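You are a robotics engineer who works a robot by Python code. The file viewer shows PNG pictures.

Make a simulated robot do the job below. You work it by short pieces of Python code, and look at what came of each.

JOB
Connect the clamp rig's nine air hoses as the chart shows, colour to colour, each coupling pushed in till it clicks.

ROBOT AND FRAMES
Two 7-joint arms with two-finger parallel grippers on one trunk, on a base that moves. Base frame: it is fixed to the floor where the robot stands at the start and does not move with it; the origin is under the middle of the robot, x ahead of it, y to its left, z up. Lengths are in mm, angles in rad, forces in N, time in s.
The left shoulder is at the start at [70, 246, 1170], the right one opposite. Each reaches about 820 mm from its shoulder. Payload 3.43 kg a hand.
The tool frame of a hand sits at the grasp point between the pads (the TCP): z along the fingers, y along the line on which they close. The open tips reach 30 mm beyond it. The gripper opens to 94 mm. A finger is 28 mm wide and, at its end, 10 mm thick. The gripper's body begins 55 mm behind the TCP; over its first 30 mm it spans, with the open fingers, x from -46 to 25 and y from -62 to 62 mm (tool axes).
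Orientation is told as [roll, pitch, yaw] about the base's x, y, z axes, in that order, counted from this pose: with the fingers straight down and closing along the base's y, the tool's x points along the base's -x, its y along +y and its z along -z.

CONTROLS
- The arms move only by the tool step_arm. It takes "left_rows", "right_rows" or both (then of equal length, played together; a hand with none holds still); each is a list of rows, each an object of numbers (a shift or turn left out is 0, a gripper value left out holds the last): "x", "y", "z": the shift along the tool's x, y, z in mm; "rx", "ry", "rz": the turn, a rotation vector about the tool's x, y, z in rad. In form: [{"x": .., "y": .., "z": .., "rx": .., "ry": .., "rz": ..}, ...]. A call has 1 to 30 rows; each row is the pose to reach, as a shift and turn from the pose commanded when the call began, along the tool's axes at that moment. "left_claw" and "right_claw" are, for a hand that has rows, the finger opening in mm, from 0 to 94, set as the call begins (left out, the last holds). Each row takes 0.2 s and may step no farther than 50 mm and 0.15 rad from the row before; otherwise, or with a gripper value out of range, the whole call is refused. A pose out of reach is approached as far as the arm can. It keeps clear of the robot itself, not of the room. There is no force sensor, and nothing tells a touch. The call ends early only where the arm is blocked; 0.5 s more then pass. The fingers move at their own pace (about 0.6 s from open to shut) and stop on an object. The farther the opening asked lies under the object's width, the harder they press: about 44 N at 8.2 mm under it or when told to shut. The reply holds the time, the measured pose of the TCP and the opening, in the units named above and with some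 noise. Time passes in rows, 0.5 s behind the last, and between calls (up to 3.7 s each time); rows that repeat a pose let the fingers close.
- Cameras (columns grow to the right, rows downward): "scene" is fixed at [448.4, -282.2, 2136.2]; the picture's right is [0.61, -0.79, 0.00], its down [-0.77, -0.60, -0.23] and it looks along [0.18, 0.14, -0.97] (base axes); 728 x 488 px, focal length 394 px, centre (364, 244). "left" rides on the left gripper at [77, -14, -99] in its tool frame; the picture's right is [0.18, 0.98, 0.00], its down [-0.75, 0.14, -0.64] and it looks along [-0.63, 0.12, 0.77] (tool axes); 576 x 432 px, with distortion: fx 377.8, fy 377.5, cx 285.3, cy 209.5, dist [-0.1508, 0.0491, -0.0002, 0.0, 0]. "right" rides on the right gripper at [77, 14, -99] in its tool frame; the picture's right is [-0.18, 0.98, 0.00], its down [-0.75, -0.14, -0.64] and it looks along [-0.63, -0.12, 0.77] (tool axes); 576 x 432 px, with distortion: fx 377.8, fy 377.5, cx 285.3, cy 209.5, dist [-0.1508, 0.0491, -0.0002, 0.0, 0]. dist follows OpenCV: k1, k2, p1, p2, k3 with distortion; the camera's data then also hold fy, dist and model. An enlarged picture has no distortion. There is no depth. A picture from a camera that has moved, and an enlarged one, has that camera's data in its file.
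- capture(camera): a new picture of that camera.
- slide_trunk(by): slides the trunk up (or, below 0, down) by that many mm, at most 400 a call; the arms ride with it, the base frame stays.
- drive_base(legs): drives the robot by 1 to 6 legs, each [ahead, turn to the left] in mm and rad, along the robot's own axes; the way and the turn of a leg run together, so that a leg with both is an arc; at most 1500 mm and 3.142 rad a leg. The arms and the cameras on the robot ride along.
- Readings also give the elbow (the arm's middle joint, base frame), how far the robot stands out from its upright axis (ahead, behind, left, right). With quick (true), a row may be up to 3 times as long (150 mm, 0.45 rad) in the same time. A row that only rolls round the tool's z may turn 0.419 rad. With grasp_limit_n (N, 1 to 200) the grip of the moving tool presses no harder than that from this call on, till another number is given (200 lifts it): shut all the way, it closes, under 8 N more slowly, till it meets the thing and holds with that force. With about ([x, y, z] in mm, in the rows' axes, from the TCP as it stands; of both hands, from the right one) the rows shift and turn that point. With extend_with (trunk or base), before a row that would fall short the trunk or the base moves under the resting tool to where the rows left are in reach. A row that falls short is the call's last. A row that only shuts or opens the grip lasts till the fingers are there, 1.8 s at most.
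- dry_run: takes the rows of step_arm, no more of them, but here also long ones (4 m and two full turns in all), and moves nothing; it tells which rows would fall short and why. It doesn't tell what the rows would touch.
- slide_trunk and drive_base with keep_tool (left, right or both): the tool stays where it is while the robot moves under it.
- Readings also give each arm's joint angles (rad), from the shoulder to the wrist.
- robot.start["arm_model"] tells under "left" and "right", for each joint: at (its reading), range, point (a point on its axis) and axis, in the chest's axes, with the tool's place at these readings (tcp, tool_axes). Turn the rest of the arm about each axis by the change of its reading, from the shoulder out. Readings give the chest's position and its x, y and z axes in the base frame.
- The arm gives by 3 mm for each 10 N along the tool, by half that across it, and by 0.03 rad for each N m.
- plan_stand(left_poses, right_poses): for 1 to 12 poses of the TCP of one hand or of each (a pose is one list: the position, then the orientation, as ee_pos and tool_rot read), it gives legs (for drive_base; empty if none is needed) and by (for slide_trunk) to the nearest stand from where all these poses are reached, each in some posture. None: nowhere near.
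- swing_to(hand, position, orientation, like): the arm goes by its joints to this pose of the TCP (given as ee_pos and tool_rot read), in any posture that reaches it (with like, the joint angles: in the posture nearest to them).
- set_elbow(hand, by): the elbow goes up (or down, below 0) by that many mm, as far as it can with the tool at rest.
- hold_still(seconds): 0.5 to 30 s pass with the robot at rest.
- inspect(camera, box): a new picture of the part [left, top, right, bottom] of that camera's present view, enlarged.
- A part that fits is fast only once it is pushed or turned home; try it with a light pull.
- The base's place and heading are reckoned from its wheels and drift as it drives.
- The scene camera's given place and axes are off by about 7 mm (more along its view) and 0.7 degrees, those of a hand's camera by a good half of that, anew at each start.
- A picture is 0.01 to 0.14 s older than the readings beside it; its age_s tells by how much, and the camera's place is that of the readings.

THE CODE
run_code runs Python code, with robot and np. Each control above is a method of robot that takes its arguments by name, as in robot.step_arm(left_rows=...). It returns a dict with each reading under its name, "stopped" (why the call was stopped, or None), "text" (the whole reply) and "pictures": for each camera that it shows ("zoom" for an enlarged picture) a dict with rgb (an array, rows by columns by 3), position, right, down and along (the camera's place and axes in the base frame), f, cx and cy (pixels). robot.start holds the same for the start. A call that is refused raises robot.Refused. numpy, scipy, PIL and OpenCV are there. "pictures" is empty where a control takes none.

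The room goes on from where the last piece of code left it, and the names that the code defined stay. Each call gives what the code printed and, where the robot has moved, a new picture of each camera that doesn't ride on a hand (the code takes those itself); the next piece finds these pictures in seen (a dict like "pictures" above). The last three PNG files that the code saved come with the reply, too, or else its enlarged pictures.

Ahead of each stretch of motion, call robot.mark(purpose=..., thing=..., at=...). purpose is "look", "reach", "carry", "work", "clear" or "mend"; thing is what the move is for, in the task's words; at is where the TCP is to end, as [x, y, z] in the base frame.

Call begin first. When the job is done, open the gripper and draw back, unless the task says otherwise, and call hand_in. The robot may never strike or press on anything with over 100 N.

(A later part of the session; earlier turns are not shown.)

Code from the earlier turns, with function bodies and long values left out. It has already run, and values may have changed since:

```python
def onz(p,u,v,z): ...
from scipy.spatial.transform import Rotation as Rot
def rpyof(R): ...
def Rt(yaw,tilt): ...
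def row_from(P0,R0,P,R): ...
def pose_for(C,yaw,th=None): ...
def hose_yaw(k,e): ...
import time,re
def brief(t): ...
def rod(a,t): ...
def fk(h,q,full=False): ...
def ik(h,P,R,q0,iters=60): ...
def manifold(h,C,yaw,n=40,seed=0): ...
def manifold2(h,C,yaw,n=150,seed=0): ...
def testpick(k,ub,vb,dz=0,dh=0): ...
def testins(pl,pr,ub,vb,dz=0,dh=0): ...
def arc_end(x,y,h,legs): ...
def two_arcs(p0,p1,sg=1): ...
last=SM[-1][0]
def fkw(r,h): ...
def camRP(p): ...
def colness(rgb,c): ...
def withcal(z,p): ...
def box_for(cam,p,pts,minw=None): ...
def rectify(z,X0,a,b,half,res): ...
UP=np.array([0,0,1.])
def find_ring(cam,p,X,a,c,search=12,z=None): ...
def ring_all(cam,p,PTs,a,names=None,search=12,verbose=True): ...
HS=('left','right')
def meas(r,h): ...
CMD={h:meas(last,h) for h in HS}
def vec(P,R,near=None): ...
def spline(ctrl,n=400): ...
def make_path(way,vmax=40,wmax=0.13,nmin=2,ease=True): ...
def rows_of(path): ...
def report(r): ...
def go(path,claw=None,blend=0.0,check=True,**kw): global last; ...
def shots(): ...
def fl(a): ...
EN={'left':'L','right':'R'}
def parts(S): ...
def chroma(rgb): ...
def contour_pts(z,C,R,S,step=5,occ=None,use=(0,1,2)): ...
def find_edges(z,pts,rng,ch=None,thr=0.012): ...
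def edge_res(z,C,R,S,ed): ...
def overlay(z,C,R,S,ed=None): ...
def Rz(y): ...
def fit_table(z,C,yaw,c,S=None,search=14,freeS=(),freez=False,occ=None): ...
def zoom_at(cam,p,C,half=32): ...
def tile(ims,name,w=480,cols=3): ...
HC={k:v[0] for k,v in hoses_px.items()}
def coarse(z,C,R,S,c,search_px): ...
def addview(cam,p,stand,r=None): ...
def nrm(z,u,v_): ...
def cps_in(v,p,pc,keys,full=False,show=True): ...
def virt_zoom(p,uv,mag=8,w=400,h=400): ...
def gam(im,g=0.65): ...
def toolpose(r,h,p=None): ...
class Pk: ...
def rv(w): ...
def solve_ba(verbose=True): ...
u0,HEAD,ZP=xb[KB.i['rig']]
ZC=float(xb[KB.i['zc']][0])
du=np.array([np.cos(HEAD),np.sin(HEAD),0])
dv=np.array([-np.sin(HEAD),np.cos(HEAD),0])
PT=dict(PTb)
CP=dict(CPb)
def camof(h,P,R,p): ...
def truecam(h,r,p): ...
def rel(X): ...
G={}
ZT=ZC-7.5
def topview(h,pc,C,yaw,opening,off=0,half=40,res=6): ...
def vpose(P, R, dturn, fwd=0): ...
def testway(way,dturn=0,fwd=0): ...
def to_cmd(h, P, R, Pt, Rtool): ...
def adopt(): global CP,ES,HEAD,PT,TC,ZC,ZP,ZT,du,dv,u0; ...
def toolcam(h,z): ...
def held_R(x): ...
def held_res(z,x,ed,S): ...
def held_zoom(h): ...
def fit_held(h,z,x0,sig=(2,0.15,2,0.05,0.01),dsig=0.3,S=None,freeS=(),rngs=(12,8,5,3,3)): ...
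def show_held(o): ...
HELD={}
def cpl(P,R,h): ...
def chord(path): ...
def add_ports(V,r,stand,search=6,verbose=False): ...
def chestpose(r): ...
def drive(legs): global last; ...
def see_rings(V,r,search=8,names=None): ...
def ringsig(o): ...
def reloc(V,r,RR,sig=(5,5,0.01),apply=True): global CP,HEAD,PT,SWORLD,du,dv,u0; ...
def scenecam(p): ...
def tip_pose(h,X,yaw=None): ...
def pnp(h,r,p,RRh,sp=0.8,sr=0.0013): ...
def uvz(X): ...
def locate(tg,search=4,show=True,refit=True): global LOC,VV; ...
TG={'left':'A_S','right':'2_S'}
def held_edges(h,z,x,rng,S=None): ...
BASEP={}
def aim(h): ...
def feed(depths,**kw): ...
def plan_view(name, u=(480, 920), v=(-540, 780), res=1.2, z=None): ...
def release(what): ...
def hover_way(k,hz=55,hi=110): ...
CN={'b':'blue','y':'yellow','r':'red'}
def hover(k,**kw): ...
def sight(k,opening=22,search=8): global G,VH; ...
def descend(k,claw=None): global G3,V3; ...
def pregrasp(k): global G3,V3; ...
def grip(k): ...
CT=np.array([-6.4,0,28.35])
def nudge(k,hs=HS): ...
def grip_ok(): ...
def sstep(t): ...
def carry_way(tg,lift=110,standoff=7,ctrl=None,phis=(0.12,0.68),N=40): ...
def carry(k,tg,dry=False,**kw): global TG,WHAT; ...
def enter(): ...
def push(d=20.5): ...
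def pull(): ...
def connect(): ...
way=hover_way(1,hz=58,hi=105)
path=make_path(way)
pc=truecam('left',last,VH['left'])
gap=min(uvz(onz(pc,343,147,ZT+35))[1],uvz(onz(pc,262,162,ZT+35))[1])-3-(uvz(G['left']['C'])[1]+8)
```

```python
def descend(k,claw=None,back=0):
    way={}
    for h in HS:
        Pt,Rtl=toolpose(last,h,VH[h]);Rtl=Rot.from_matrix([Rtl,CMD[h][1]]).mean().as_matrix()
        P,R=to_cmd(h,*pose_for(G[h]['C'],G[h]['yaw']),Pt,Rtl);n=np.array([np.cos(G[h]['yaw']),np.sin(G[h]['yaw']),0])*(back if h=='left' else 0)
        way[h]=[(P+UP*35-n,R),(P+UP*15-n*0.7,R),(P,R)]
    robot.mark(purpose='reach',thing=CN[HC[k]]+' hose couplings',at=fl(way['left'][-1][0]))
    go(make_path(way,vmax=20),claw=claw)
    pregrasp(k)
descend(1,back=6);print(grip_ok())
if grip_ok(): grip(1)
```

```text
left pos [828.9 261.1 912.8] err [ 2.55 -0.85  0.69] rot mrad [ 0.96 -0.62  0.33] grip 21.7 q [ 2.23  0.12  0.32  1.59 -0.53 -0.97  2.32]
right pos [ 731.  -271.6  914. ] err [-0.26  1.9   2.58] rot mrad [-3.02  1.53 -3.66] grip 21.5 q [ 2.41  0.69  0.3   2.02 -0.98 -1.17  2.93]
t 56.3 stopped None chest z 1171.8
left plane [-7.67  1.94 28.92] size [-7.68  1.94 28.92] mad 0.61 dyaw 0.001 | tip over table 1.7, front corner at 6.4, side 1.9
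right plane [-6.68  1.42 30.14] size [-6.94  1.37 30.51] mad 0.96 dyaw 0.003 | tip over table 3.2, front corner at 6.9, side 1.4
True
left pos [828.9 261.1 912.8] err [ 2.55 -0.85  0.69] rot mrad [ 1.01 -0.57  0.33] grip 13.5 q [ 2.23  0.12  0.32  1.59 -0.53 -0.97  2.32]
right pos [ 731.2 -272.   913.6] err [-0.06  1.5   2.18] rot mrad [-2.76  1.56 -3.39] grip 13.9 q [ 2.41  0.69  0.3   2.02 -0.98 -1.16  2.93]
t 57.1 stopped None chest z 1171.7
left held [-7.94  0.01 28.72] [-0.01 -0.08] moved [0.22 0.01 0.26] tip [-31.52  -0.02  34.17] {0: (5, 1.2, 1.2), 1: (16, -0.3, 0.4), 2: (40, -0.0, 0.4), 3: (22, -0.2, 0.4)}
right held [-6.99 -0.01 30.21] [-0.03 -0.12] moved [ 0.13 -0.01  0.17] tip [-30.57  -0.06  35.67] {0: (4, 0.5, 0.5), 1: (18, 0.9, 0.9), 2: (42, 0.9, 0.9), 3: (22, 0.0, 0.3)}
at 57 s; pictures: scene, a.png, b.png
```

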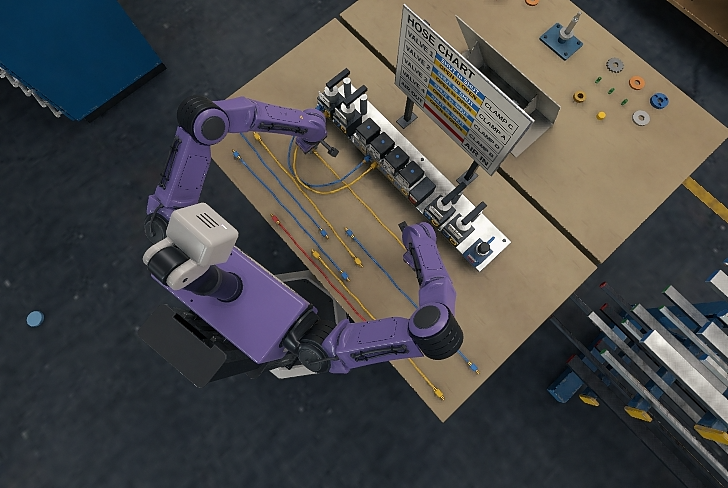

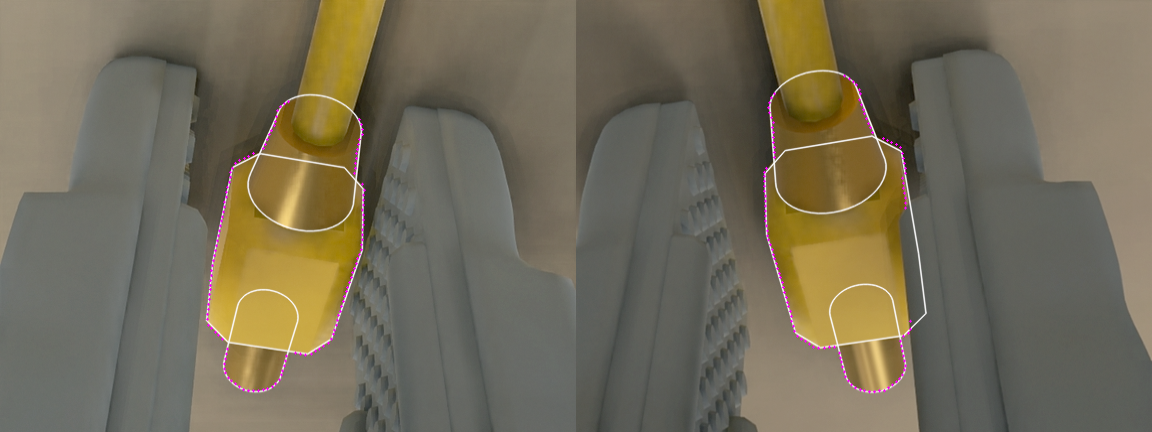

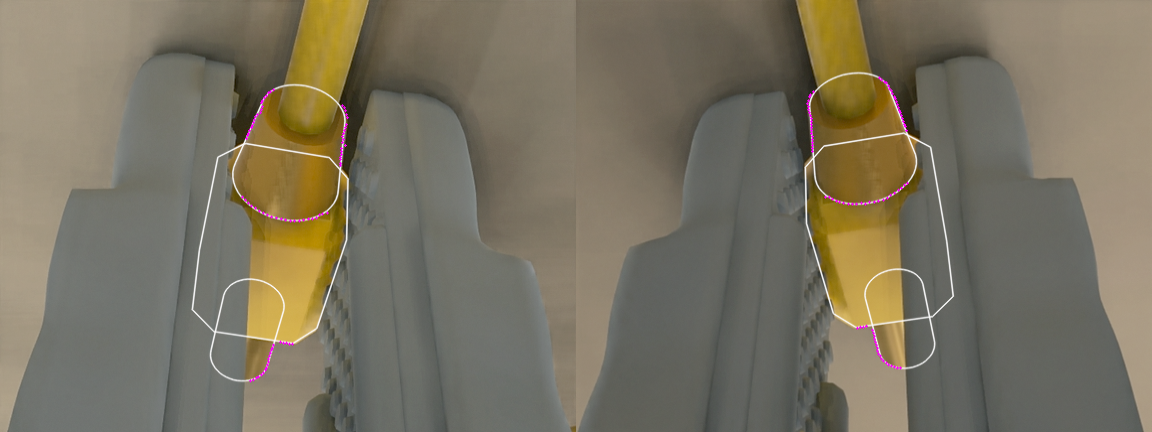

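```python
def lowctrl(M0,M1):
    lat=((M1-M0)@dv)*dv
    return [M0,M0+UP*14+du*10-lat*0.06,M0+UP*26+du*40+lat*0.15,M1-du*16+UP*1-lat*0.3,M1-du*10-lat*0.02,M1]
kw=dict(ctrl=lowctrl,phis=(0.0,0.8))
way=carry_way({'left':'B_O','right':'4_O'},**kw);path=make_path(way,vmax=38)
for h in HS: print(h,'tip',np.array([np.r_[uvz(P+R@HELD[h]['tip']),np.degrees(rpyof(R)[2]-HEAD)] for P,R in path[h]]).T.round(),sep='\n')
carry(1,{'left':'B_O','right':'4_O'},dry=True,**kw)
```

```text
left
tip
[[778. 790. 803. 814. 823. 832. 840. 847. 853. 858. 862. 866. 870. 877. 884.]
 [437. 438. 438. 436. 432. 427. 420. 411. 400. 389. 377. 365. 355. 365. 370.]
 [894. 900. 904. 907. 909. 910. 912. 913. 914. 915. 915. 916. 917. 917. 917.]
 [ 88.  82.  75.  67.  60.  53.  46.  38.  31.  24.  17.   9.   2.   0.   0.]]
right
tip
[[ 777.  790.  802.  813.  823.  832.  840.  847.  853.  858.  862.  866.  869.  877.  884.]
 [-180. -176. -168. -158. -144. -129. -111.  -92.  -70.  -46.  -21.    7.   39.   60.   65.]
 [ 892.  898.  902.  905.  907.  909.  910.  912.  913.  914.  915.  916.  917.  917.  917.]
 [ -88.  -82.  -74.  -67.  -60.  -53.  -46.  -38.  -31.  -24.  -17.   -9.   -2.    0.    0.]]
15 chord [525. 522. 516. 508. 496. 482. 464. 445. 422. 398. 371. 342. 313. 305. 305.]
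left
[[777. 787. 796. 804. 811. 818. 823. 828. 832. 836. 839. 842. 845. 852. 860.]
 [413. 414. 414. 414. 411. 408. 402. 396. 388. 379. 370. 361. 354. 365. 370.]
 [894. 900. 904. 907. 909. 910. 912. 913. 914. 915. 915. 916. 917. 917. 917.]]
right
[[ 776.  786.  796.  804.  811.  817.  823.  828.  832.  836.  839.  842.  845.  852.  860.]
 [-156. -152. -145. -135. -123. -110.  -94.  -77.  -57.  -37.  -14.   11.   39.   60.   65.]
 [ 892.  898.  902.  905.  907.  909.  910.  912.  913.  914.  915.  916.  917.  917.  917.]]
every row is in reach
at 57 s; pictures: scene
```

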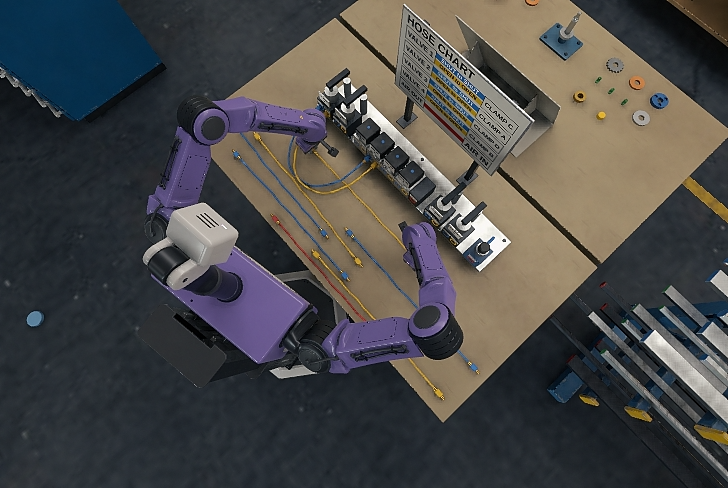

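```python
def lowctrl(M0,M1):
    lat=((M1-M0)@dv)*dv
    return [M0,M0+UP*14+du*10-lat*0.08,M0+UP*26+du*40+lat*0.08,M1-du*16+UP*1-lat*0.3,M1-du*10-lat*0.0,M1]
kw=dict(ctrl=lowctrl,phis=(0.0,0.9))
way=carry_way({'left':'B_O','right':'4_O'},**kw);path=make_path(way,vmax=38)
T={h:np.array([np.r_[uvz(P+R@HELD[h]['tip']),np.degrees(rpyof(R)[2]-HEAD)] for P,R in path[h]]).T for h in HS}
for h in HS: print(T[h].round())
if T['left'][1].max()<440.5: carry(1,{'left':'B_O','right':'4_O'},**kw)
```

```text
[[778. 791. 805. 816. 826. 835. 842. 849. 855. 860. 864. 868. 872. 877. 884.]
 [436. 436. 436. 435. 433. 429. 423. 416. 408. 398. 388. 377. 368. 366. 370.]
 [895. 901. 905. 908. 910. 912. 913. 914. 915. 916. 916. 917. 917. 917. 917.]
 [ 88.  82.  75.  68.  61.  54.  47.  40.  33.  25.  18.  11.   4.   0.   0.]]
[[ 777.  791.  804.  816.  826.  834.  842.  849.  855.  860.  864.  868.  871.  877.  884.]
 [-181. -178. -170. -159. -146. -130. -112.  -91.  -69.  -45.  -19.    9.   40.   61.   65.]
 [ 892.  899.  903.  906.  908.  910.  912.  913.  914.  915.  916.  916.  917.  917.  917.]
 [ -88.  -82.  -75.  -68.  -61.  -54.  -47.  -40.  -32.  -25.  -18.  -11.   -4.   -0.    0.]]
15 chord [525. 522. 517. 509. 498. 484. 467. 448. 427. 403. 377. 350. 321. 305. 305.]
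left pos [900.  217.4 942.2] err [ 2.51  0.14 -0.67] rot mrad [1.84 1.84 3.98] grip 13.6 q [ 2.03  0.42  0.74  1.43 -0.86 -1.03  0.84]
right pos [846.1 -83.8 945.4] err [ 1.18 -0.17  0.87] rot mrad [-0.75 -2.39 -0.67] grip 13.9 q [ 2.07  0.44  0.83  1.67 -1.06 -1.15  1.59]
t 60.7 stopped None chest z 1170.8
left B_O tip-port u,v,z [-5.09  1.16  0.95] axis mrad [5.32 9.52] slip [0.01 0.1  0.07] pitch 0.75 | tool-cmd [1.98 0.83 0.7 ] | y [ 0.12  0.11  1.28 -0.77  0.04  0.03] sd [0.06 0.1  0.07] res 0.36 {'A_S': 121, 'A_O': 147, 'B_O': 62, '1_S': 240, '1_O': 240}
right 4_O tip-port u,v,z [-4.23 -0.27  1.71] axis mrad [-4.72 15.49] slip [ 0.02 -0.09  0.08] pitch 0.76 | tool-cmd [ 2.67 -0.09  1.2 ] | y [ 1.57 -0.74  0.27 -0.26 -0.05 -0.32] sd [0.07 0.07 0.07] res 0.27 {'3_S': 240, '3_O': 240, '4_S': 158, '4_O': 65, 'C_S': 240, 'C_O': 240}
at 61 s; pictures: scene, a.png
```

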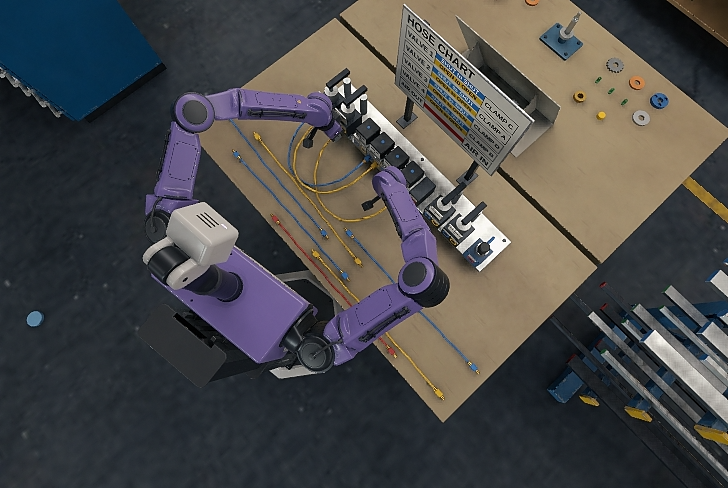

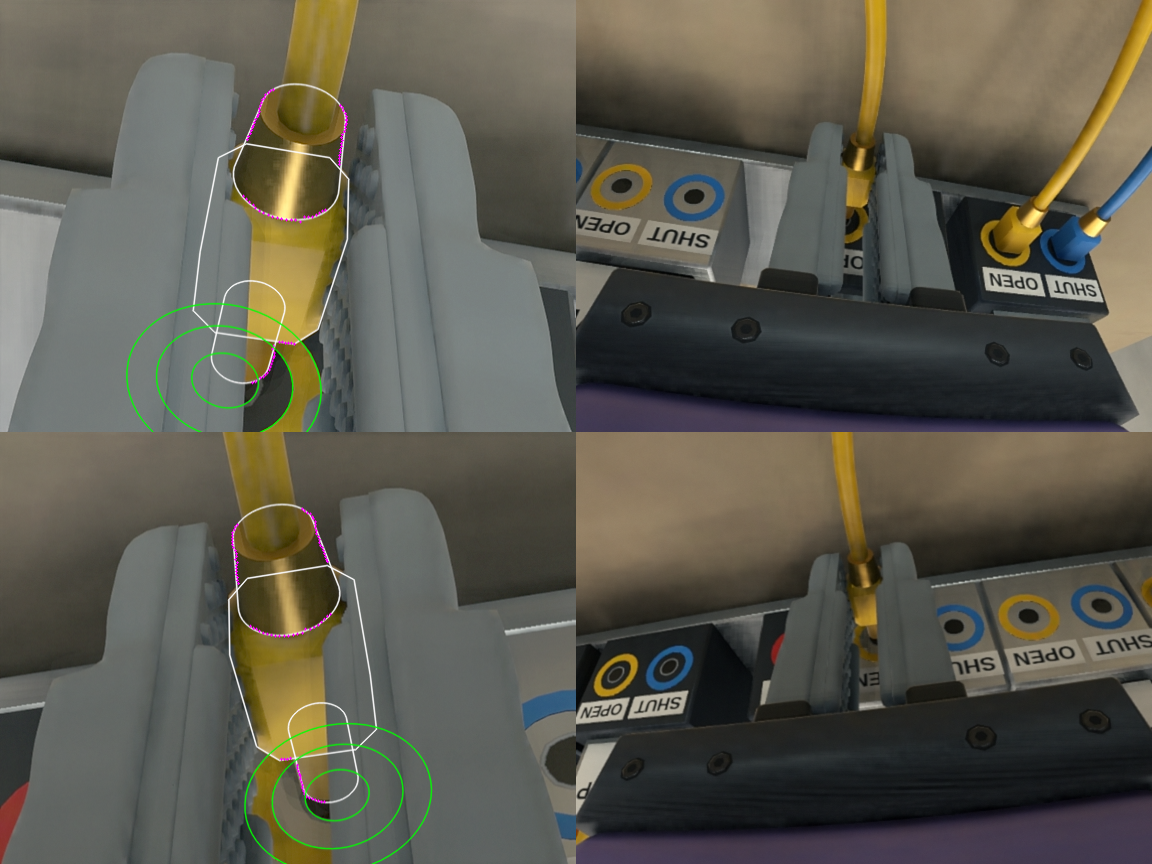

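```python
for h in HS: LOC[h]['e'][2]-=0.3
connect()
plan_view('b.png');
```

```text
left pos [907.4 215.5 943. ] err [-1.79  1.49  0.78] rot mrad [1.89 2.45 4.78] grip 13.6 q [ 2.    0.4   0.76  1.37 -0.83 -1.05  0.82]
right pos [855.6 -84.9 944.6] err [-0.43  0.41  1.47] rot mrad [-1.52  2.86 -1.98] grip 13.9 q [ 2.04  0.42  0.83  1.62 -1.03 -1.16  1.55]
t 62.0 stopped None chest z 1171.7
left B_O tip-port u,v,z [ 4.09 -0.12 -0.54] axis mrad [ 4.72 -4.22] slip [0. 0. 0.] pitch 0.00 | tool-cmd [-0.9   0.76  0.27] | y [ 1.27 -1.02 -0.77  0.07 -0.03  0.52] sd [0.06 0.09 0.06] res 0.92 {'A_S': 118, 'A_O': 148, 'B_O': 40, '1_S': 240, '1_O': 240}
right 4_O tip-port u,v,z [ 4.63  0.25 -0.46] axis mrad [-3.94 -3.5 ] slip [0. 0. 0.] pitch 0.00 | tool-cmd [0.48 0.13 1.06] | y [ 0.86 -0.73 -0.41 -0.6   0.08 -0.02] sd [0.06 0.07 0.06] res 0.18 {'3_S': 235, '3_O': 240, '4_S': 160, 'IN': 88, 'C_S': 240, 'C_O': 240}
entered True
left pos [918.2 213.3 942.7] err [-4.29  1.64  0.48] rot mrad [ 3.13 12.26  4.32] grip 13.6 q [ 1.97  0.37  0.77  1.29 -0.8  -1.08  0.78]
right pos [864.1 -85.9 945.1] err [-5.22  1.76  1.97] rot mrad [-2.19 10.94 -0.5 ] grip 13.9 q [ 2.02  0.41  0.84  1.57 -1.01 -1.17  1.51]
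t 63.3 stopped None chest z 1171.4
left B_O tip-port u,v,z [13.65 -0.07 -0.51] axis mrad [  2.71 -12.66] slip [0. 0. 0.] pitch 0.00 | tool-cmd [-4.61  0.89  0.62] | y [ 0.48 -0.31 -0.08  0.4  -0.09 -0.53] sd [0.06 0.08 0.06] res 0.18 {'A_S': 110, 'A_O': 149, 'B_S': 88, '1_S': 240, '1_O': 240}
right 4_O tip-port u,v,z [13.55  0.18 -0.55] axis mrad [ -3.79 -11.08] slip [0. 0. 0.] pitch 0.00 | tool-cmd [-3.89  0.06  1.26] | y [ 1.97 -0.81 -0.41  0.2  -0.11 -0.37] sd [0.06 0.05 0.05] res 0.17 {'3_S': 240, '3_O': 240, '4_S': 178, 'IN': 122, 'C_S': 240, 'C_O': 192}
clicked True
left pos [916.3 213.7 942.2] err [ 4.15  0.21 -0.02] rot mrad [ 0.59 -8.66  1.8 ] grip 13.6 q [ 2.    0.39  0.75  1.35 -0.83 -1.04  0.8 ]
right pos [865.7 -86.8 943.1] err [ 6.72 -0.96 -0.03] rot mrad [-3.12 -9.72 -2.49] grip 13.9 q [ 2.05  0.42  0.82  1.61 -1.04 -1.14  1.55]
t 64.3 stopped None chest z 1171.8
left B_O tip-port u,v,z [13.53 -0.09 -0.39] axis mrad [1.46 7.73] slip [0. 0. 0.] pitch 0.00 | tool-cmd [ 5.23  0.94 -0.04] | y [ 1.35 -0.26 -0.06 -1.05  0.13  0.54] sd [0.05 0.08 0.05] res 0.16 {'A_S': 128, 'A_O': 149, 'B_S': 88, '1_S': 240, '1_O': 240}
right 4_O tip-port u,v,z [13.61  0.15 -0.45] axis mrad [-4.88  9.09] slip [0. 0. 0.] pitch 0.00 | tool-cmd [6.1  0.02 0.59] | y [-0.44 -0.03  0.3   0.01  0.01 -0.28] sd [0.05 0.05 0.05] res 0.13 {'3_S': 234, '3_O': 240, '4_S': 174, 'IN': 120, 'C_S': 240, 'C_O': 188}
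holds True
at 64 s; pictures: scene, a.png, b.png
```

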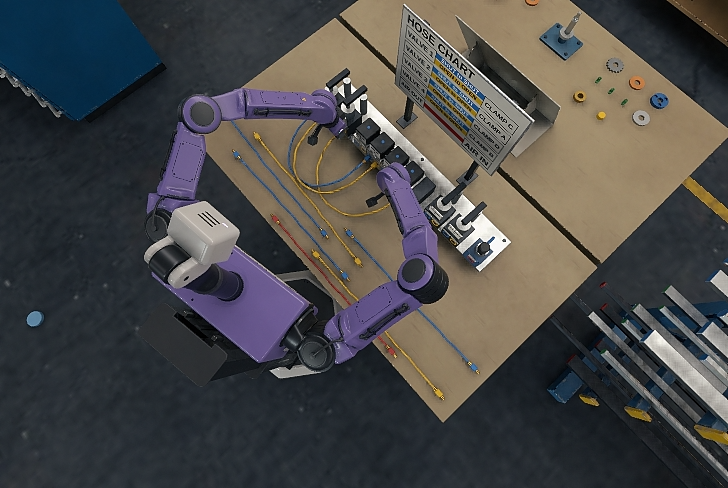

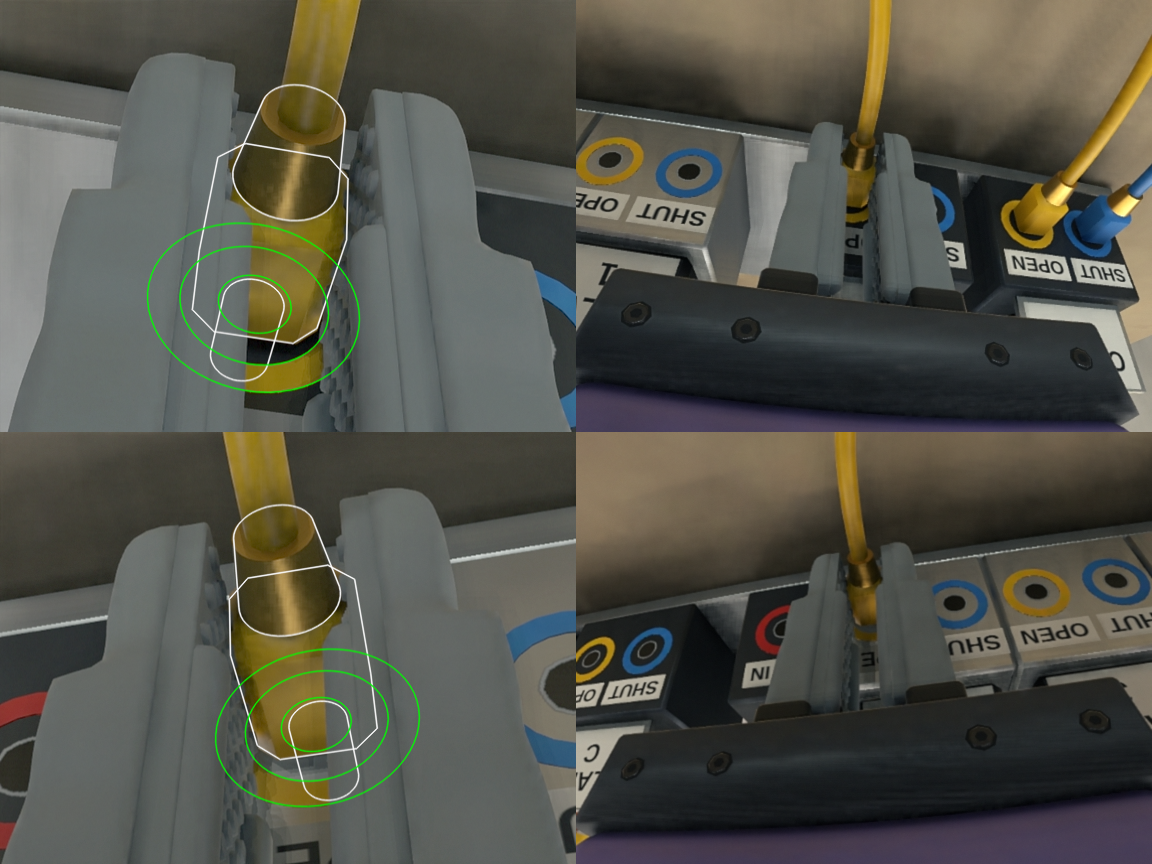

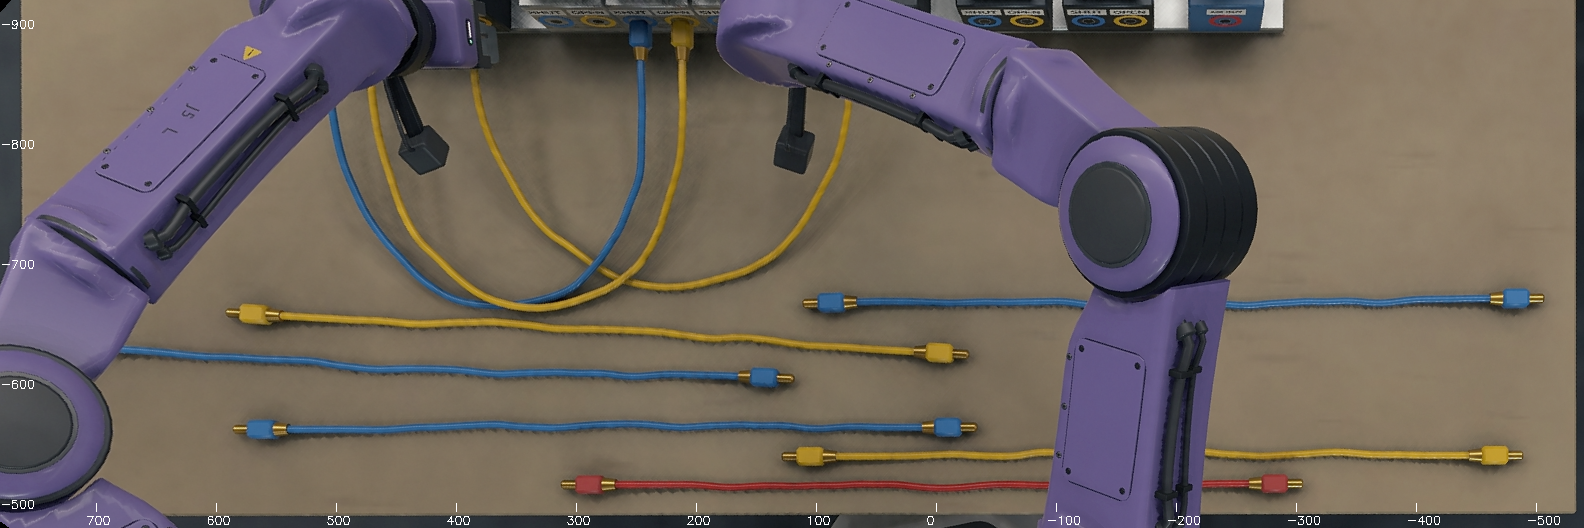

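```python
def standpose(ub,vb,dh): return du*ub+dv*vb,HEAD+dh
def vstand(P,R,stand):
    o1,h1=standpose(*stand);o0,h0=chestpose(last);Q=Rz(h0-h1);return Q@(P-o1)+o0,Q@R
def test_cycle(k,pl,pr,stand,prev=None):
    rows={}
    for h,pt in(('left',pl),('right',pr)):
        key=(k,EN[h]);C=CP[key];y=hose_yaw(*key);sg=1 if h=='left' else -1
        p0=PT[prev[h]] if prev else du*(stand[0]+560)+dv*(stand[1]+sg*150)+UP*ZP
        W=[(p0-du*40+UP*70,HEAD),(C+UP*100,y+0.1*(HEAD-y)),(C+UP*55,y),(C-UP*3,y),(C+UP*80,y),(PT[pt]-du*110+UP*80,HEAD),(PT[pt]-du*35,HEAD),(PT[pt]+du*3,HEAD)]
        rows[h+'_rows']=[row_from(*CMD[h],*vstand(*pose_for(c,yy),stand)) for c,yy in W]
    return brief(robot.dry_run(**rows)['text'])
t0=time.time()
for ub in (195,215,235):
    for vb in (-30,10,50):
        for dh in (0,-0.12):
            s_=(ub,vb,dh);print(s_,[test_cycle(*c,s_) for c in((4,'3_S','D_S'),(8,'3_O','D_O'),(9,'IN','OUT'))],round(time.time()-t0))
```

```text
(195, -30, 0) ['.', '.', 'L25j10'] 1
(195, -30, -0.12) ['.', '.', 'L23456j65'] 3
(195, 10, 0) ['.', '.', 'L2j8/R2j9'] 4
(195, 10, -0.12) ['.', '.', 'L23456j53'] 6
(195, 50, 0) ['.', '.', 'L8o11/R235j10'] 9
(195, 50, -0.12) ['.', '.', 'L2345j41'] 10
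(215, -30, 0) ['.', '.', 'L2345j44/R2345j28'] 13
(215, -30, -0.12) ['.', '.', 'L23456j93'] 15
(215, 10, 0) ['.', '.', 'L2345j37/R2345j39'] 17
(215, 10, -0.12) ['.', '.', 'L23456j81'] 19
(215, 50, 0) ['.', 'L4b9', 'L2345j24/R2345j45'] 21
(215, 50, -0.12) ['.', '.', 'L23456j66'] 23
(235, -30, 0) ['.', '.', 'L23456j74/R23456j54'] 25
(235, -30, -0.12) ['.', '.', 'L23456j116/R23j10'] 27
(235, 10, 0) ['.', '.', 'L23456j62/R23456j66'] 29
(235, 10, -0.12) ['.', '.', 'L23456j104/R235j22'] 31
(235, 50, 0) ['.', 'L4b16', 'L23456j49/R23456j76'] 34
(235, 50, -0.12) ['.', '.', 'L23456j90/R235j26'] 36
at 64 s; pictures: scene
```

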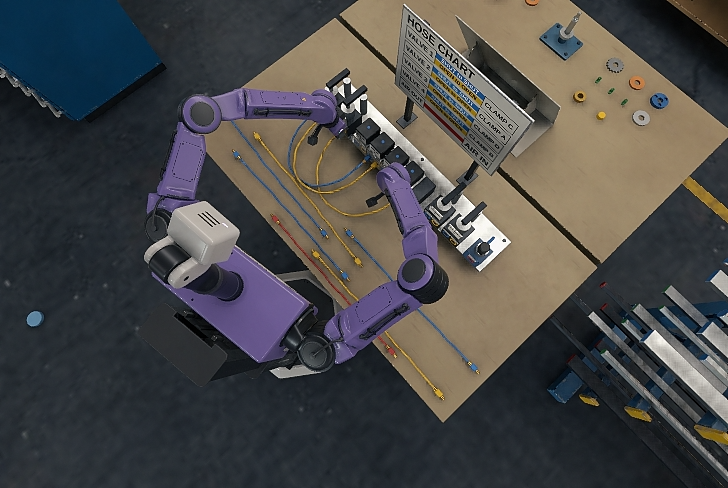

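```python
t0=time.time()
for ub in (175,185,195):
    for vb in (-120,-90,-60):
        for dh in (0,0.06):
            s_=(ub,vb,dh);print(s_,[test_cycle(*c,s_) for c in((4,'3_S','D_S'),(8,'3_O','D_O'),(9,'IN','OUT'))],round(time.time()-t0))
for ub in (200,220):
    for vb in (170,200,230):
        for dh in (0,0.08):
            s_=(ub,vb,dh);print(s_,[test_cycle(*c,s_) for c in((6,'1_O','C_O'),(5,'B_S','4_S'),(7,'1_S','C_S'))],round(time.time()-t0))
```

```text
(175, -120, 0) ['R8o17', 'R8o4', '.'] 2
(175, -120, 0.06) ['.', '.', '.'] 3
(175, -90, 0) ['R8o5', '.', '.'] 5
(175, -90, 0.06) ['.', '.', '.'] 6
(175, -60, 0) ['.', '.', 'L5j17'] 7
(175, -60, 0.06) ['.', '.', 'L8o7'] 8
(185, -120, 0) ['R8o7', '.', '.'] 10
(185, -120, 0.06) ['.', 'R234j15', '.'] 11
(185, -90, 0) ['.', '.', '.'] 13
(185, -90, 0.06) ['.', '.', '.'] 14
(185, -60, 0) ['.', '.', 'L235j10'] 15
(185, -60, 0.06) ['.', '.', '.'] 16
(195, -120, 0) ['.', '.', '.'] 17
(195, -120, 0.06) ['.', 'R3456j33', '.'] 18
(195, -90, 0) ['.', '.', 'L6j327'] 19
(195, -90, 0.06) ['.', '.', 'L345j30'] 20
(195, -60, 0) ['.', '.', 'L234j16'] 21
(195, -60, 0.06) ['.', '.', 'R23j12'] 24
(200, 170, 0) ['.', '.', '.'] 25
(200, 170, 0.08) ['.', '.', '.'] 26
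(200, 200, 0) ['.', '.', '.'] 28
(200, 200, 0.08) ['.', '.', '.'] 30
(200, 230, 0) ['.', '.', '.'] 31
(200, 230, 0.08) ['.', '.', '.'] 32
(220, 170, 0) ['.', 'R4b7', '.'] 33
(220, 170, 0.08) ['.', '.', '.'] 34
(220, 200, 0) ['.', '.', '.'] 36
(220, 200, 0.08) ['.', '.', '.'] 37
(220, 230, 0) ['.', '.', '.'] 37
(220, 230, 0.08) ['.', '.', '.'] 38
at 64 s; pictures: scene
```

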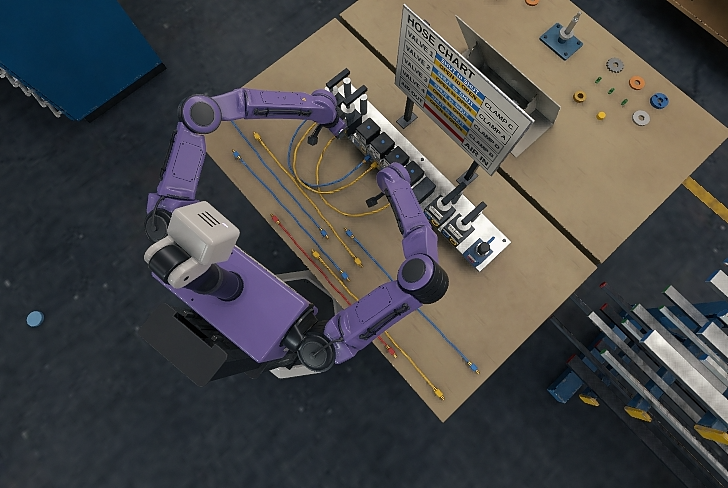

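```python
def test_part(k,pl,pr,stand,part):
    rows={}
    for h,pt in(('left',pl),('right',pr)):
        key=(k,EN[h]);C=CP[key];y=hose_yaw(*key);sg=1 if h=='left' else -1
        o,hd=standpose(*stand);f_=np.array([np.cos(hd),np.sin(hd),0]);l_=np.array([-f_[1],f_[0],0]);p0=o+f_*520+l_*sg*150+UP*(ZP+70)
        W=[(p0,hd)]+([(C+UP*100,y+0.1*(HEAD-y)),(C+UP*55,y),(C-UP*3,y),(C+UP*80,y),(p0,hd)] if part=='pick' else [(PT[pt]-du*110+UP*80,HEAD),(PT[pt]-du*35,HEAD),(PT[pt]+du*12,HEAD)])
        rows[h+'_rows']=[row_from(*CMD[h],*vstand(*pose_for(c,yy),stand)) for c,yy in W]
    return brief(robot.dry_run(**rows)['text'])
t0=time.time()
for ub in (210,225):
    for vb in (55,72):
        for dh in (-0.1,-0.2):
            s_=(ub,vb,dh);print(s_,[test_cycle(*c,s_) for c in((4,'3_S','D_S'),(8,'3_O','D_O'))],test_part(9,'IN','OUT',s_,'ins'),[test_part(9,'IN','OUT',(ub-b,vb-b*dh,dh),'pick') for b in(60,90)],round(time.time()-t0))
for ub in (205,225):
    for vb in (75,110,140):
        for dh in (0.12,0.24):
            s_=(ub,vb,dh);print(s_,[test_cycle(*c,s_) for c in((6,'1_O','C_O'),(5,'B_S','4_S'),(7,'1_S','C_S'))],round(time.time()-t0))
```

```text
(210, 55, -0.1) ['.', '.'] . ['.', '.'] 2
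(210, 55, -0.2) ['.', '.'] . ['L2j5', '.'] 4
(210, 72, -0.1) ['.', 'L4b27'] . ['.', '.'] 5
(210, 72, -0.2) ['.', '.'] . ['.', '.'] 7
(225, 55, -0.1) ['.', 'L4b16'] . ['.', '.'] 9
(225, 55, -0.2) ['.', '.'] . ['L235j22', '.'] 11
(225, 72, -0.1) ['.', 'L4b28'] . ['.', '.'] 12
(225, 72, -0.2) ['.', 'L4b4'] . ['L235j14', '.'] 15
(205, 75, 0.12) ['.', 'R345b40', '.'] 16
(205, 75, 0.24) ['L8o4', 'L8o5/R345b13', '.'] 19
(205, 110, 0.12) ['.', 'R345b6', '.'] 20
(205, 110, 0.24) ['L8o8', 'R4b12', 'L8o4'] 22
(205, 140, 0.12) ['.', '.', '.'] 23
(205, 140, 0.24) ['L8o14', '.', 'L8o8'] 26
(225, 75, 0.12) ['.', 'R2345b3', '.'] 27
(225, 75, 0.24) ['.', 'R345b17', '.'] 29
(225, 110, 0.12) ['.', 'R345b12', '.'] 30
(225, 110, 0.24) ['.', 'R4b38', '.'] 31
(225, 140, 0.12) ['.', 'R4b30', '.'] 33
(225, 140, 0.24) ['.', '.', 'R235j17'] 34
at 64 s; pictures: scene
```

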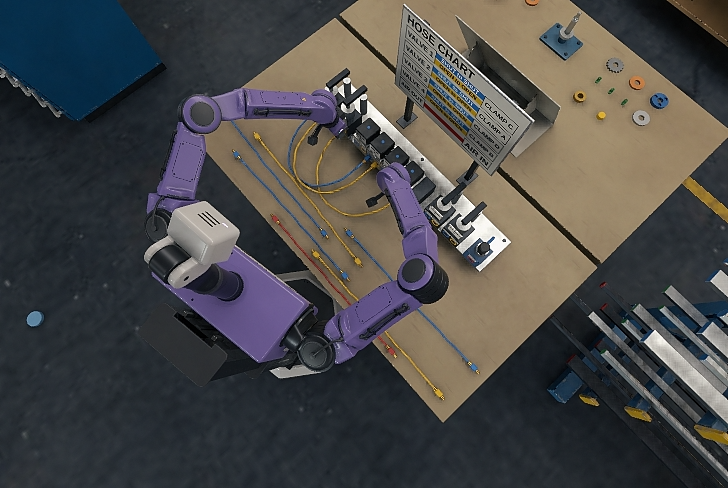

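```python
SB,SR=(140,42,-0.1),(220,34,-0.1)
chk=[test_part(9,'IN','OUT',SB,'pick'),test_part(9,'IN','OUT',SR,'ins'),test_cycle(4,'3_S','D_S',SR),test_cycle(8,'3_O','D_O',SR)];print(chk)
def legs_to(stand,sg):
    o0,h0=chestpose(last);o1,h1=standpose(*stand);return two_arcs((o0[0],o0[1],h0),np.array([o1[0],o1[1],h1]),sg)
if all(c=='.' for c in chk):
    release('yellow hose, now connected')
    legs=legs_to(SB,-1);print(legs)
    robot.mark(purpose='reach',thing='red hose couplings',at=fl(pose_for(CP[(9,'L')],hose_yaw(9,'L'))[0]))
    drive(legs)
    V=shots();RR=see_rings(V,last,12);reloc(V,last,RR);tile([V[h]['rgb'] for h in HS],'a.png',w=576,cols=2)
```

```text
['.', '.', '.', '.']
left pos [896.8 215.2 992.4] err [ 2.38 -1.42 -1.82] rot mrad [ 2.21 -0.05  1.  ] grip 21.5 q [ 2.12  0.45  0.78  1.46 -0.79 -1.14  0.85]
right pos [842.4 -85.3 995.1] err [ 1.15 -2.59 -0.03] rot mrad [-1.19 -0.71 -1.12] grip 21.8 q [ 2.16  0.47  0.87  1.7  -0.95 -1.25  1.58]
t 66.4 stopped None chest z 1168.9
[[-72.31076543308282, 0.3550794066470852], [-72.31076543308282, -0.6529256374508063]]
left pos [781.5   2.6 993. ] err [ 0.42 -1.48 -0.67] rot mrad [ 0.59 -0.48  1.74] grip 21.5 q [ 2.13  0.45  0.77  1.46 -0.78 -1.14  0.85]
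right pos [ 638.3 -265.8  994.6] err [ 0.02 -1.03 -0.52] rot mrad [-0.48  1.33 -0.84] grip 21.8 q [ 2.16  0.47  0.86  1.7  -0.95 -1.25  1.58]
t 70.3 stopped None chest z 1170.5
stand u,v,dh 140.92091428265874 43.27350133441409 -0.11363463198391413
drift [-0.23 -0.16] mrad -1.8 rms 0.38 [-0.43  0.31  1.26 -0.79 -0.15 -0.14  0.43 -0.3   0.6   0.07 -0.42 -0.22] {'left': ['1_S', '1_O', '2_S', '2_O', '3_O', '4_S', 'IN', 'C_S', 'C_O'], 'right': ['C_S', 'C_O', 'D_S']}
at 70 s; pictures: scene, a.png
```

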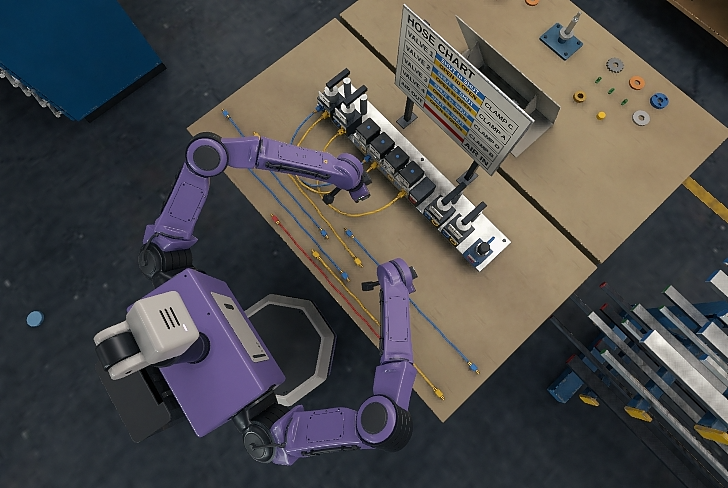

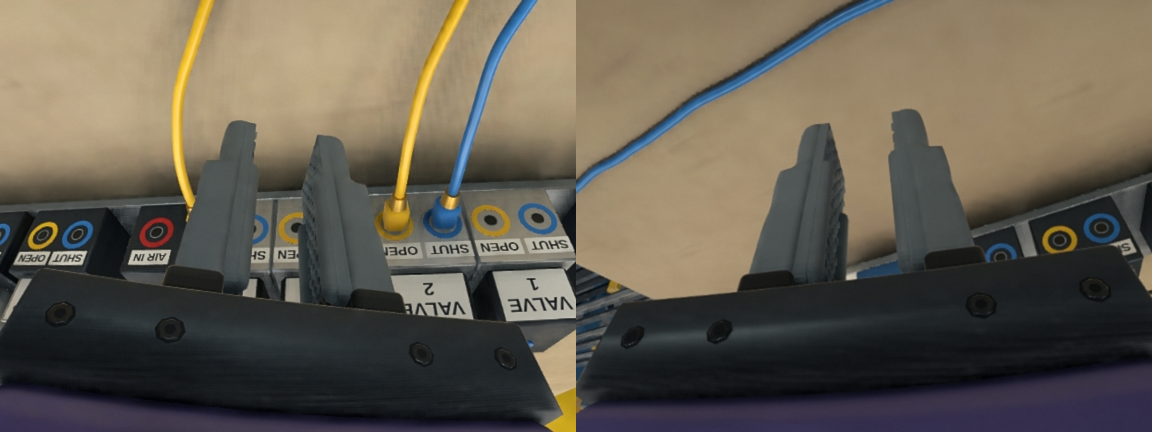

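```python
hover(9,hz=50,hi=95)
sight(9)
```

```text
left pos [556.6 178.3 962.5] err [ 0.2  -2.55 -0.01] rot mrad [ 0.51 -0.94  1.16] grip 21.5 q [ 2.82  0.2   0.11  2.4  -0.62 -0.74  2.64]
right pos [ 463.7 -357.   962.5] err [ 1.78 -1.14 -0.01] rot mrad [ 0.81 -5.29  1.87] grip 21.8 q [ 2.61  0.61  0.33  2.21 -0.93 -1.15  2.76]
t 74.3 stopped None chest z 1170.2
left C [517.31 289.04 886.32] moved [1.37 0.62 0.  ] dyaw -0.000 mad 1.08 129 | free dz -1.90 mad 0.65
right C [ 516.67 -280.11  886.32] moved [-0.62  1.66  0.  ] dyaw 0.001 mad 1.14 140 | free dz -0.00 mad 1.18
at 74 s; pictures: scene, a.png
```

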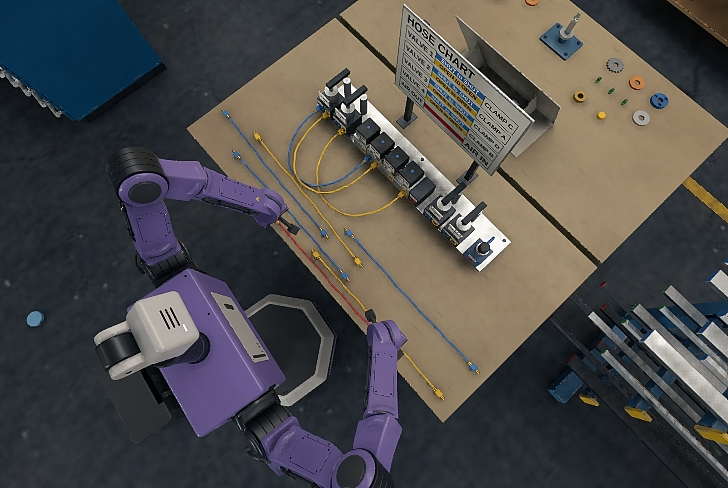

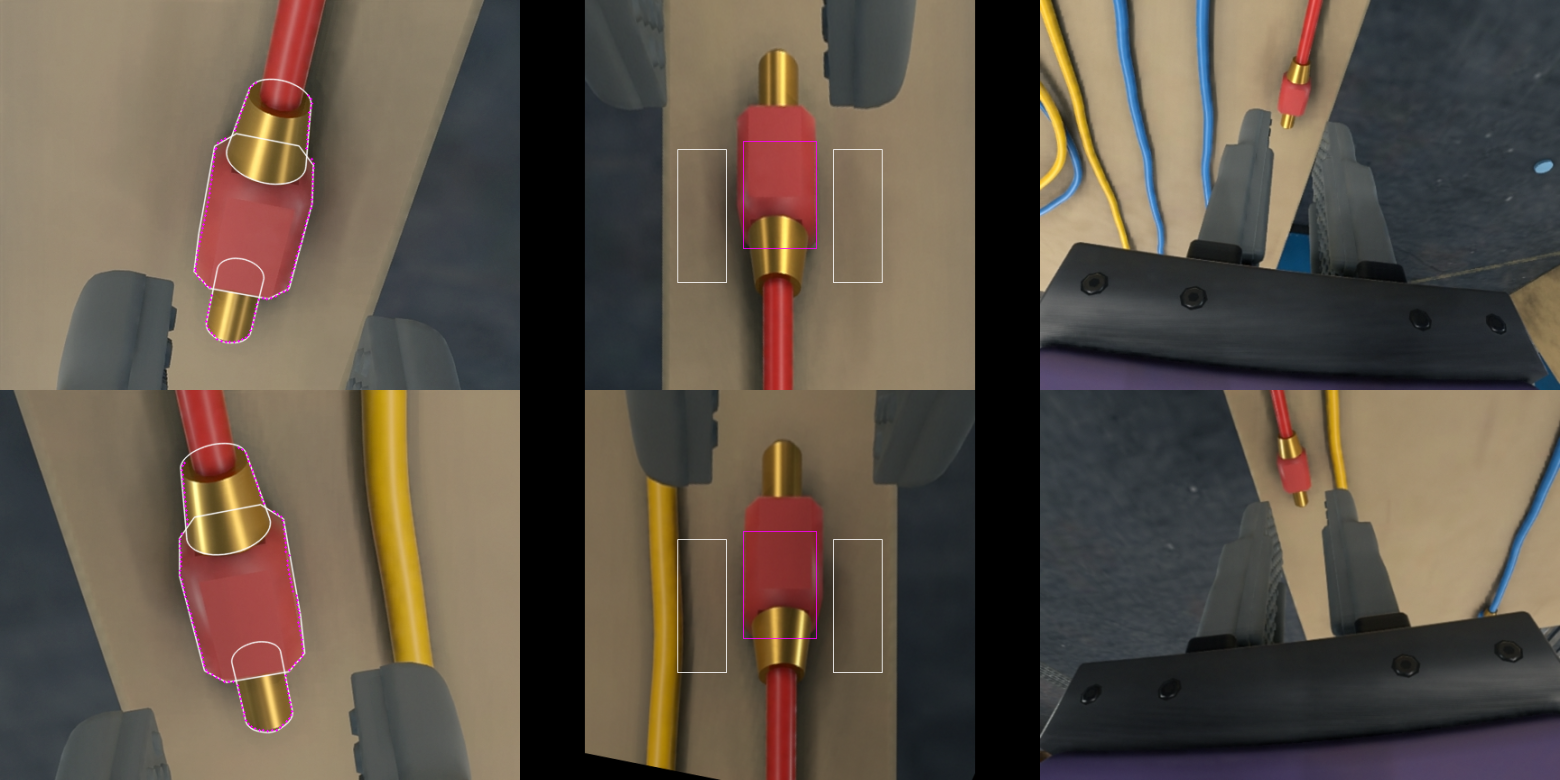

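```python
G['right']['C']=G['right']['C']-du*0.8-UP*0.5
descend(9);print(grip_ok())
if grip_ok(): grip(9)
```

```text
left pos [558.3 183.2 912.2] err [ 0.81 -0.41  0.77] rot mrad [ 1.07 -1.63  1.07] grip 21.5 q [ 2.64  0.09  0.07  2.37 -0.73 -0.52  2.65]
right pos [ 460.2 -354.2  912.3] err [ 0.48 -0.94  0.48] rot mrad [-5.66  0.58  1.7 ] grip 21.7 q [ 2.45  0.55  0.32  2.19 -1.08 -1.03  2.83]
t 75.7 stopped None chest z 1169.2
left plane [-3.85  0.15 27.79] size [-4.51  0.27 28.75] mad 0.99 dyaw -0.000 | tip over table 1.9, front corner at 9.9, side 0.2
right plane [-6.49  1.65 28.31] size [-7.65  1.41 29.92] mad 0.67 dyaw -0.004 | tip over table 2.1, front corner at 6.9, side 1.5
True
left pos [557.7 183.3 912. ] err [ 0.21 -0.31  0.57] rot mrad [-1.07  0.11  0.9 ] grip 13.6 q [ 2.64  0.09  0.07  2.38 -0.73 -0.52  2.65]
right pos [ 460.  -354.3  912.3] err [ 0.28 -1.04  0.48] rot mrad [-4.28 -0.94  0.92] grip 13.8 q [ 2.45  0.56  0.32  2.19 -1.08 -1.03  2.83]
t 76.5 stopped None chest z 1169.2
left held [-4.56  0.11 28.03] [0.11 0.17] moved [0.28 0.11 0.36] tip [-28.15   0.18  33.43] {0: (5, 0.1, 0.1), 1: (18, 1.5, 1.5), 2: (44, 0.5, 0.8), 3: (22, -0.2, 0.4)}
right held [-7.31 -0.01 29.07] [-0.41  0.14] moved [ 0.15 -0.01  0.16] tip [-30.85   0.04  34.68] {0: (4, 0.0, 0.0), 1: (17, -0.5, 0.5), 2: (41, 0.7, 0.8), 3: (20, 0.2, 0.2)}
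at 77 s; pictures: scene, a.png, b.png
```

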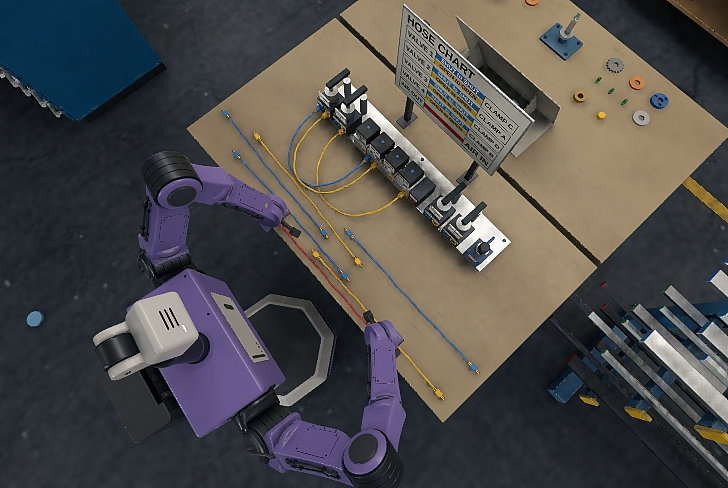

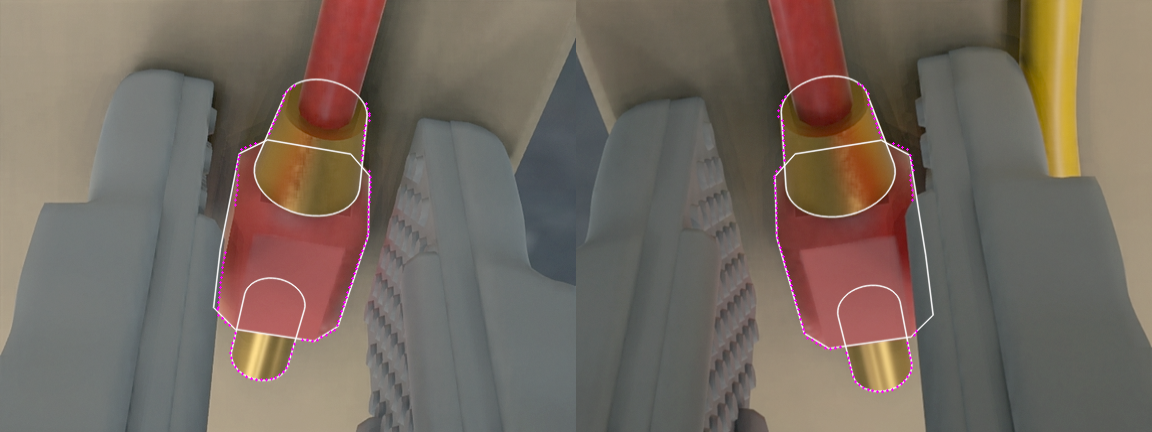

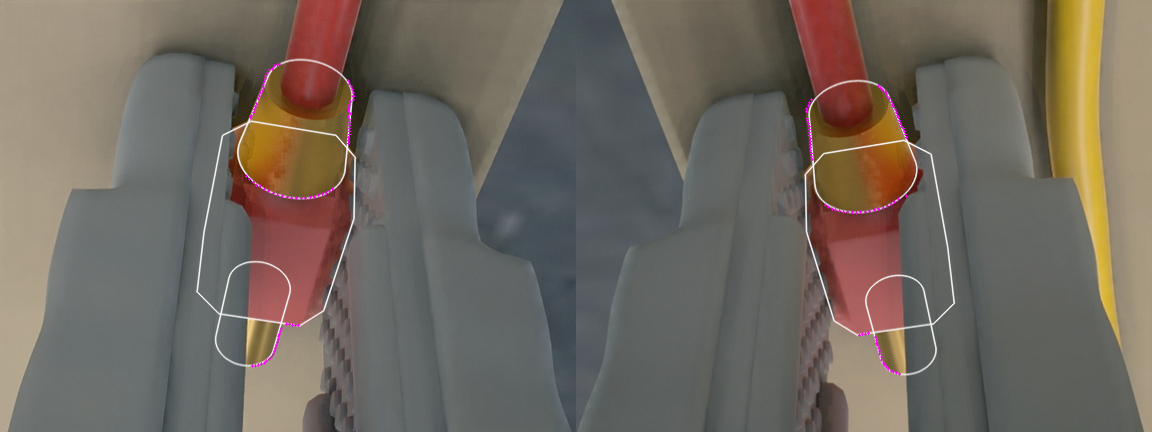

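```python
TG={'left':'IN','right':'OUT'};WHAT='AIR IN and AIR OUT';FW=80
hd=np.array(last['chest axes'][0]);hd[2]=0
shift=-hd*FW-du*55+UP*75
PTs=PT;PT={k:X+shift for k,X in PTs.items()}
def c1(M0,M1): return [M0,M0+UP*55,np.r_[(0.85*M0+0.15*M1)[:2],ZC+125],np.r_[(0.3*M0+0.7*M1)[:2],ZC+120],M1]
try: way=carry_way(TG,ctrl=c1,phis=(0.15,1.0))
finally: PT=PTs
path=make_path(way,vmax=38);print(chord(path).round())
for h in HS: print(h,np.array([uvz(P+R@HELD[h]['x'][:3]) for P,R in path[h]]).T.round(),sep='\n')
atp=fl(tip_pose('left',PT['IN']-du*7)[0])
robot.mark(purpose='carry',thing='red hose to '+WHAT,at=atp)
go(path,blend=0.3)
drive([[FW,0.01]])
V=shots();RR=see_rings(V,last,12);reloc(V,last,RR);tile([V[h]['rgb'] for h in HS],'b.png',w=576,cols=2)
```

```text
[527. 526. 524. 520. 512. 500. 485. 467. 446. 422. 394. 365. 333. 299. 273. 265. 265.]
left
[[ 517.  520.  532.  543.  553.  564.  575.  587.  599.  611.  625.  640.  657.  677.  701.  718.  725.]
 [ 288.  286.  280.  272.  263.  252.  238.  223.  205.  185.  162.  138.  110.   80.   53.   39.   34.]
 [ 900.  928.  958.  971.  980.  987.  992.  996.  999. 1002. 1003. 1004. 1003. 1001.  997.  993.  992.]]
right
[[ 515.  518.  530.  541.  552.  563.  574.  586.  598.  611.  624.  639.  656.  677.  701.  718.  725.]
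 [-280. -281. -286. -288. -287. -285. -281. -276. -269. -261. -252. -242. -232. -224. -222. -227. -231.]
 [ 900.  928.  958.  972.  981.  987.  992.  996. 1000. 1002. 1003. 1004. 1003. 1001.  997.  994.  992.]]
left pos [ 709.8  -91.7 1017.8] err [ 0.21  0.1  -0.1 ] rot mrad [-0.98 -2.65  4.58] grip 13.6 q [ 2.24  0.15  0.77  1.49 -0.67 -1.15  1.4 ]
right pos [ 660.4 -351.  1018.8] err [0.2  0.98 0.27] rot mrad [-4.01  0.08 -4.11] grip 13.8 q [ 2.14  0.63  0.87  1.56 -0.88 -1.28  1.  ]
t 80.5 stopped None chest z 1169.5
left pos [ 785.3 -107.  1018.6] err [-1.2   0.36  0.73] rot mrad [-1.76 -4.8   2.73] grip 13.6 q [ 2.24  0.15  0.77  1.49 -0.67 -1.15  1.4 ]
right pos [ 739.8 -365.6 1020.5] err [-0.59  2.28  1.89] rot mrad [-3.15 -2.24 -3.7 ] grip 13.8 q [ 2.14  0.63  0.87  1.56 -0.88 -1.28  1.  ]
t 82.4 stopped None chest z 1171.8
stand u,v,dh 218.72124156064194 35.18108142413033 -0.09924516533804312
drift [-1.48  1.12] mrad 0.3 rms 0.66 [ 0.55  0.64 -1.7   0.29  0.24  1.07 -0.52 -0.66 -2.57 -0.37  0.77 -0.8 ] {'left': ['1_O', '2_S', '2_O', '3_S', '3_O', '4_S', 'C_S', 'C_O', 'D_S'], 'right': ['C_O', 'D_S', 'D_O']}
at 83 s; pictures: scene, b.png
```

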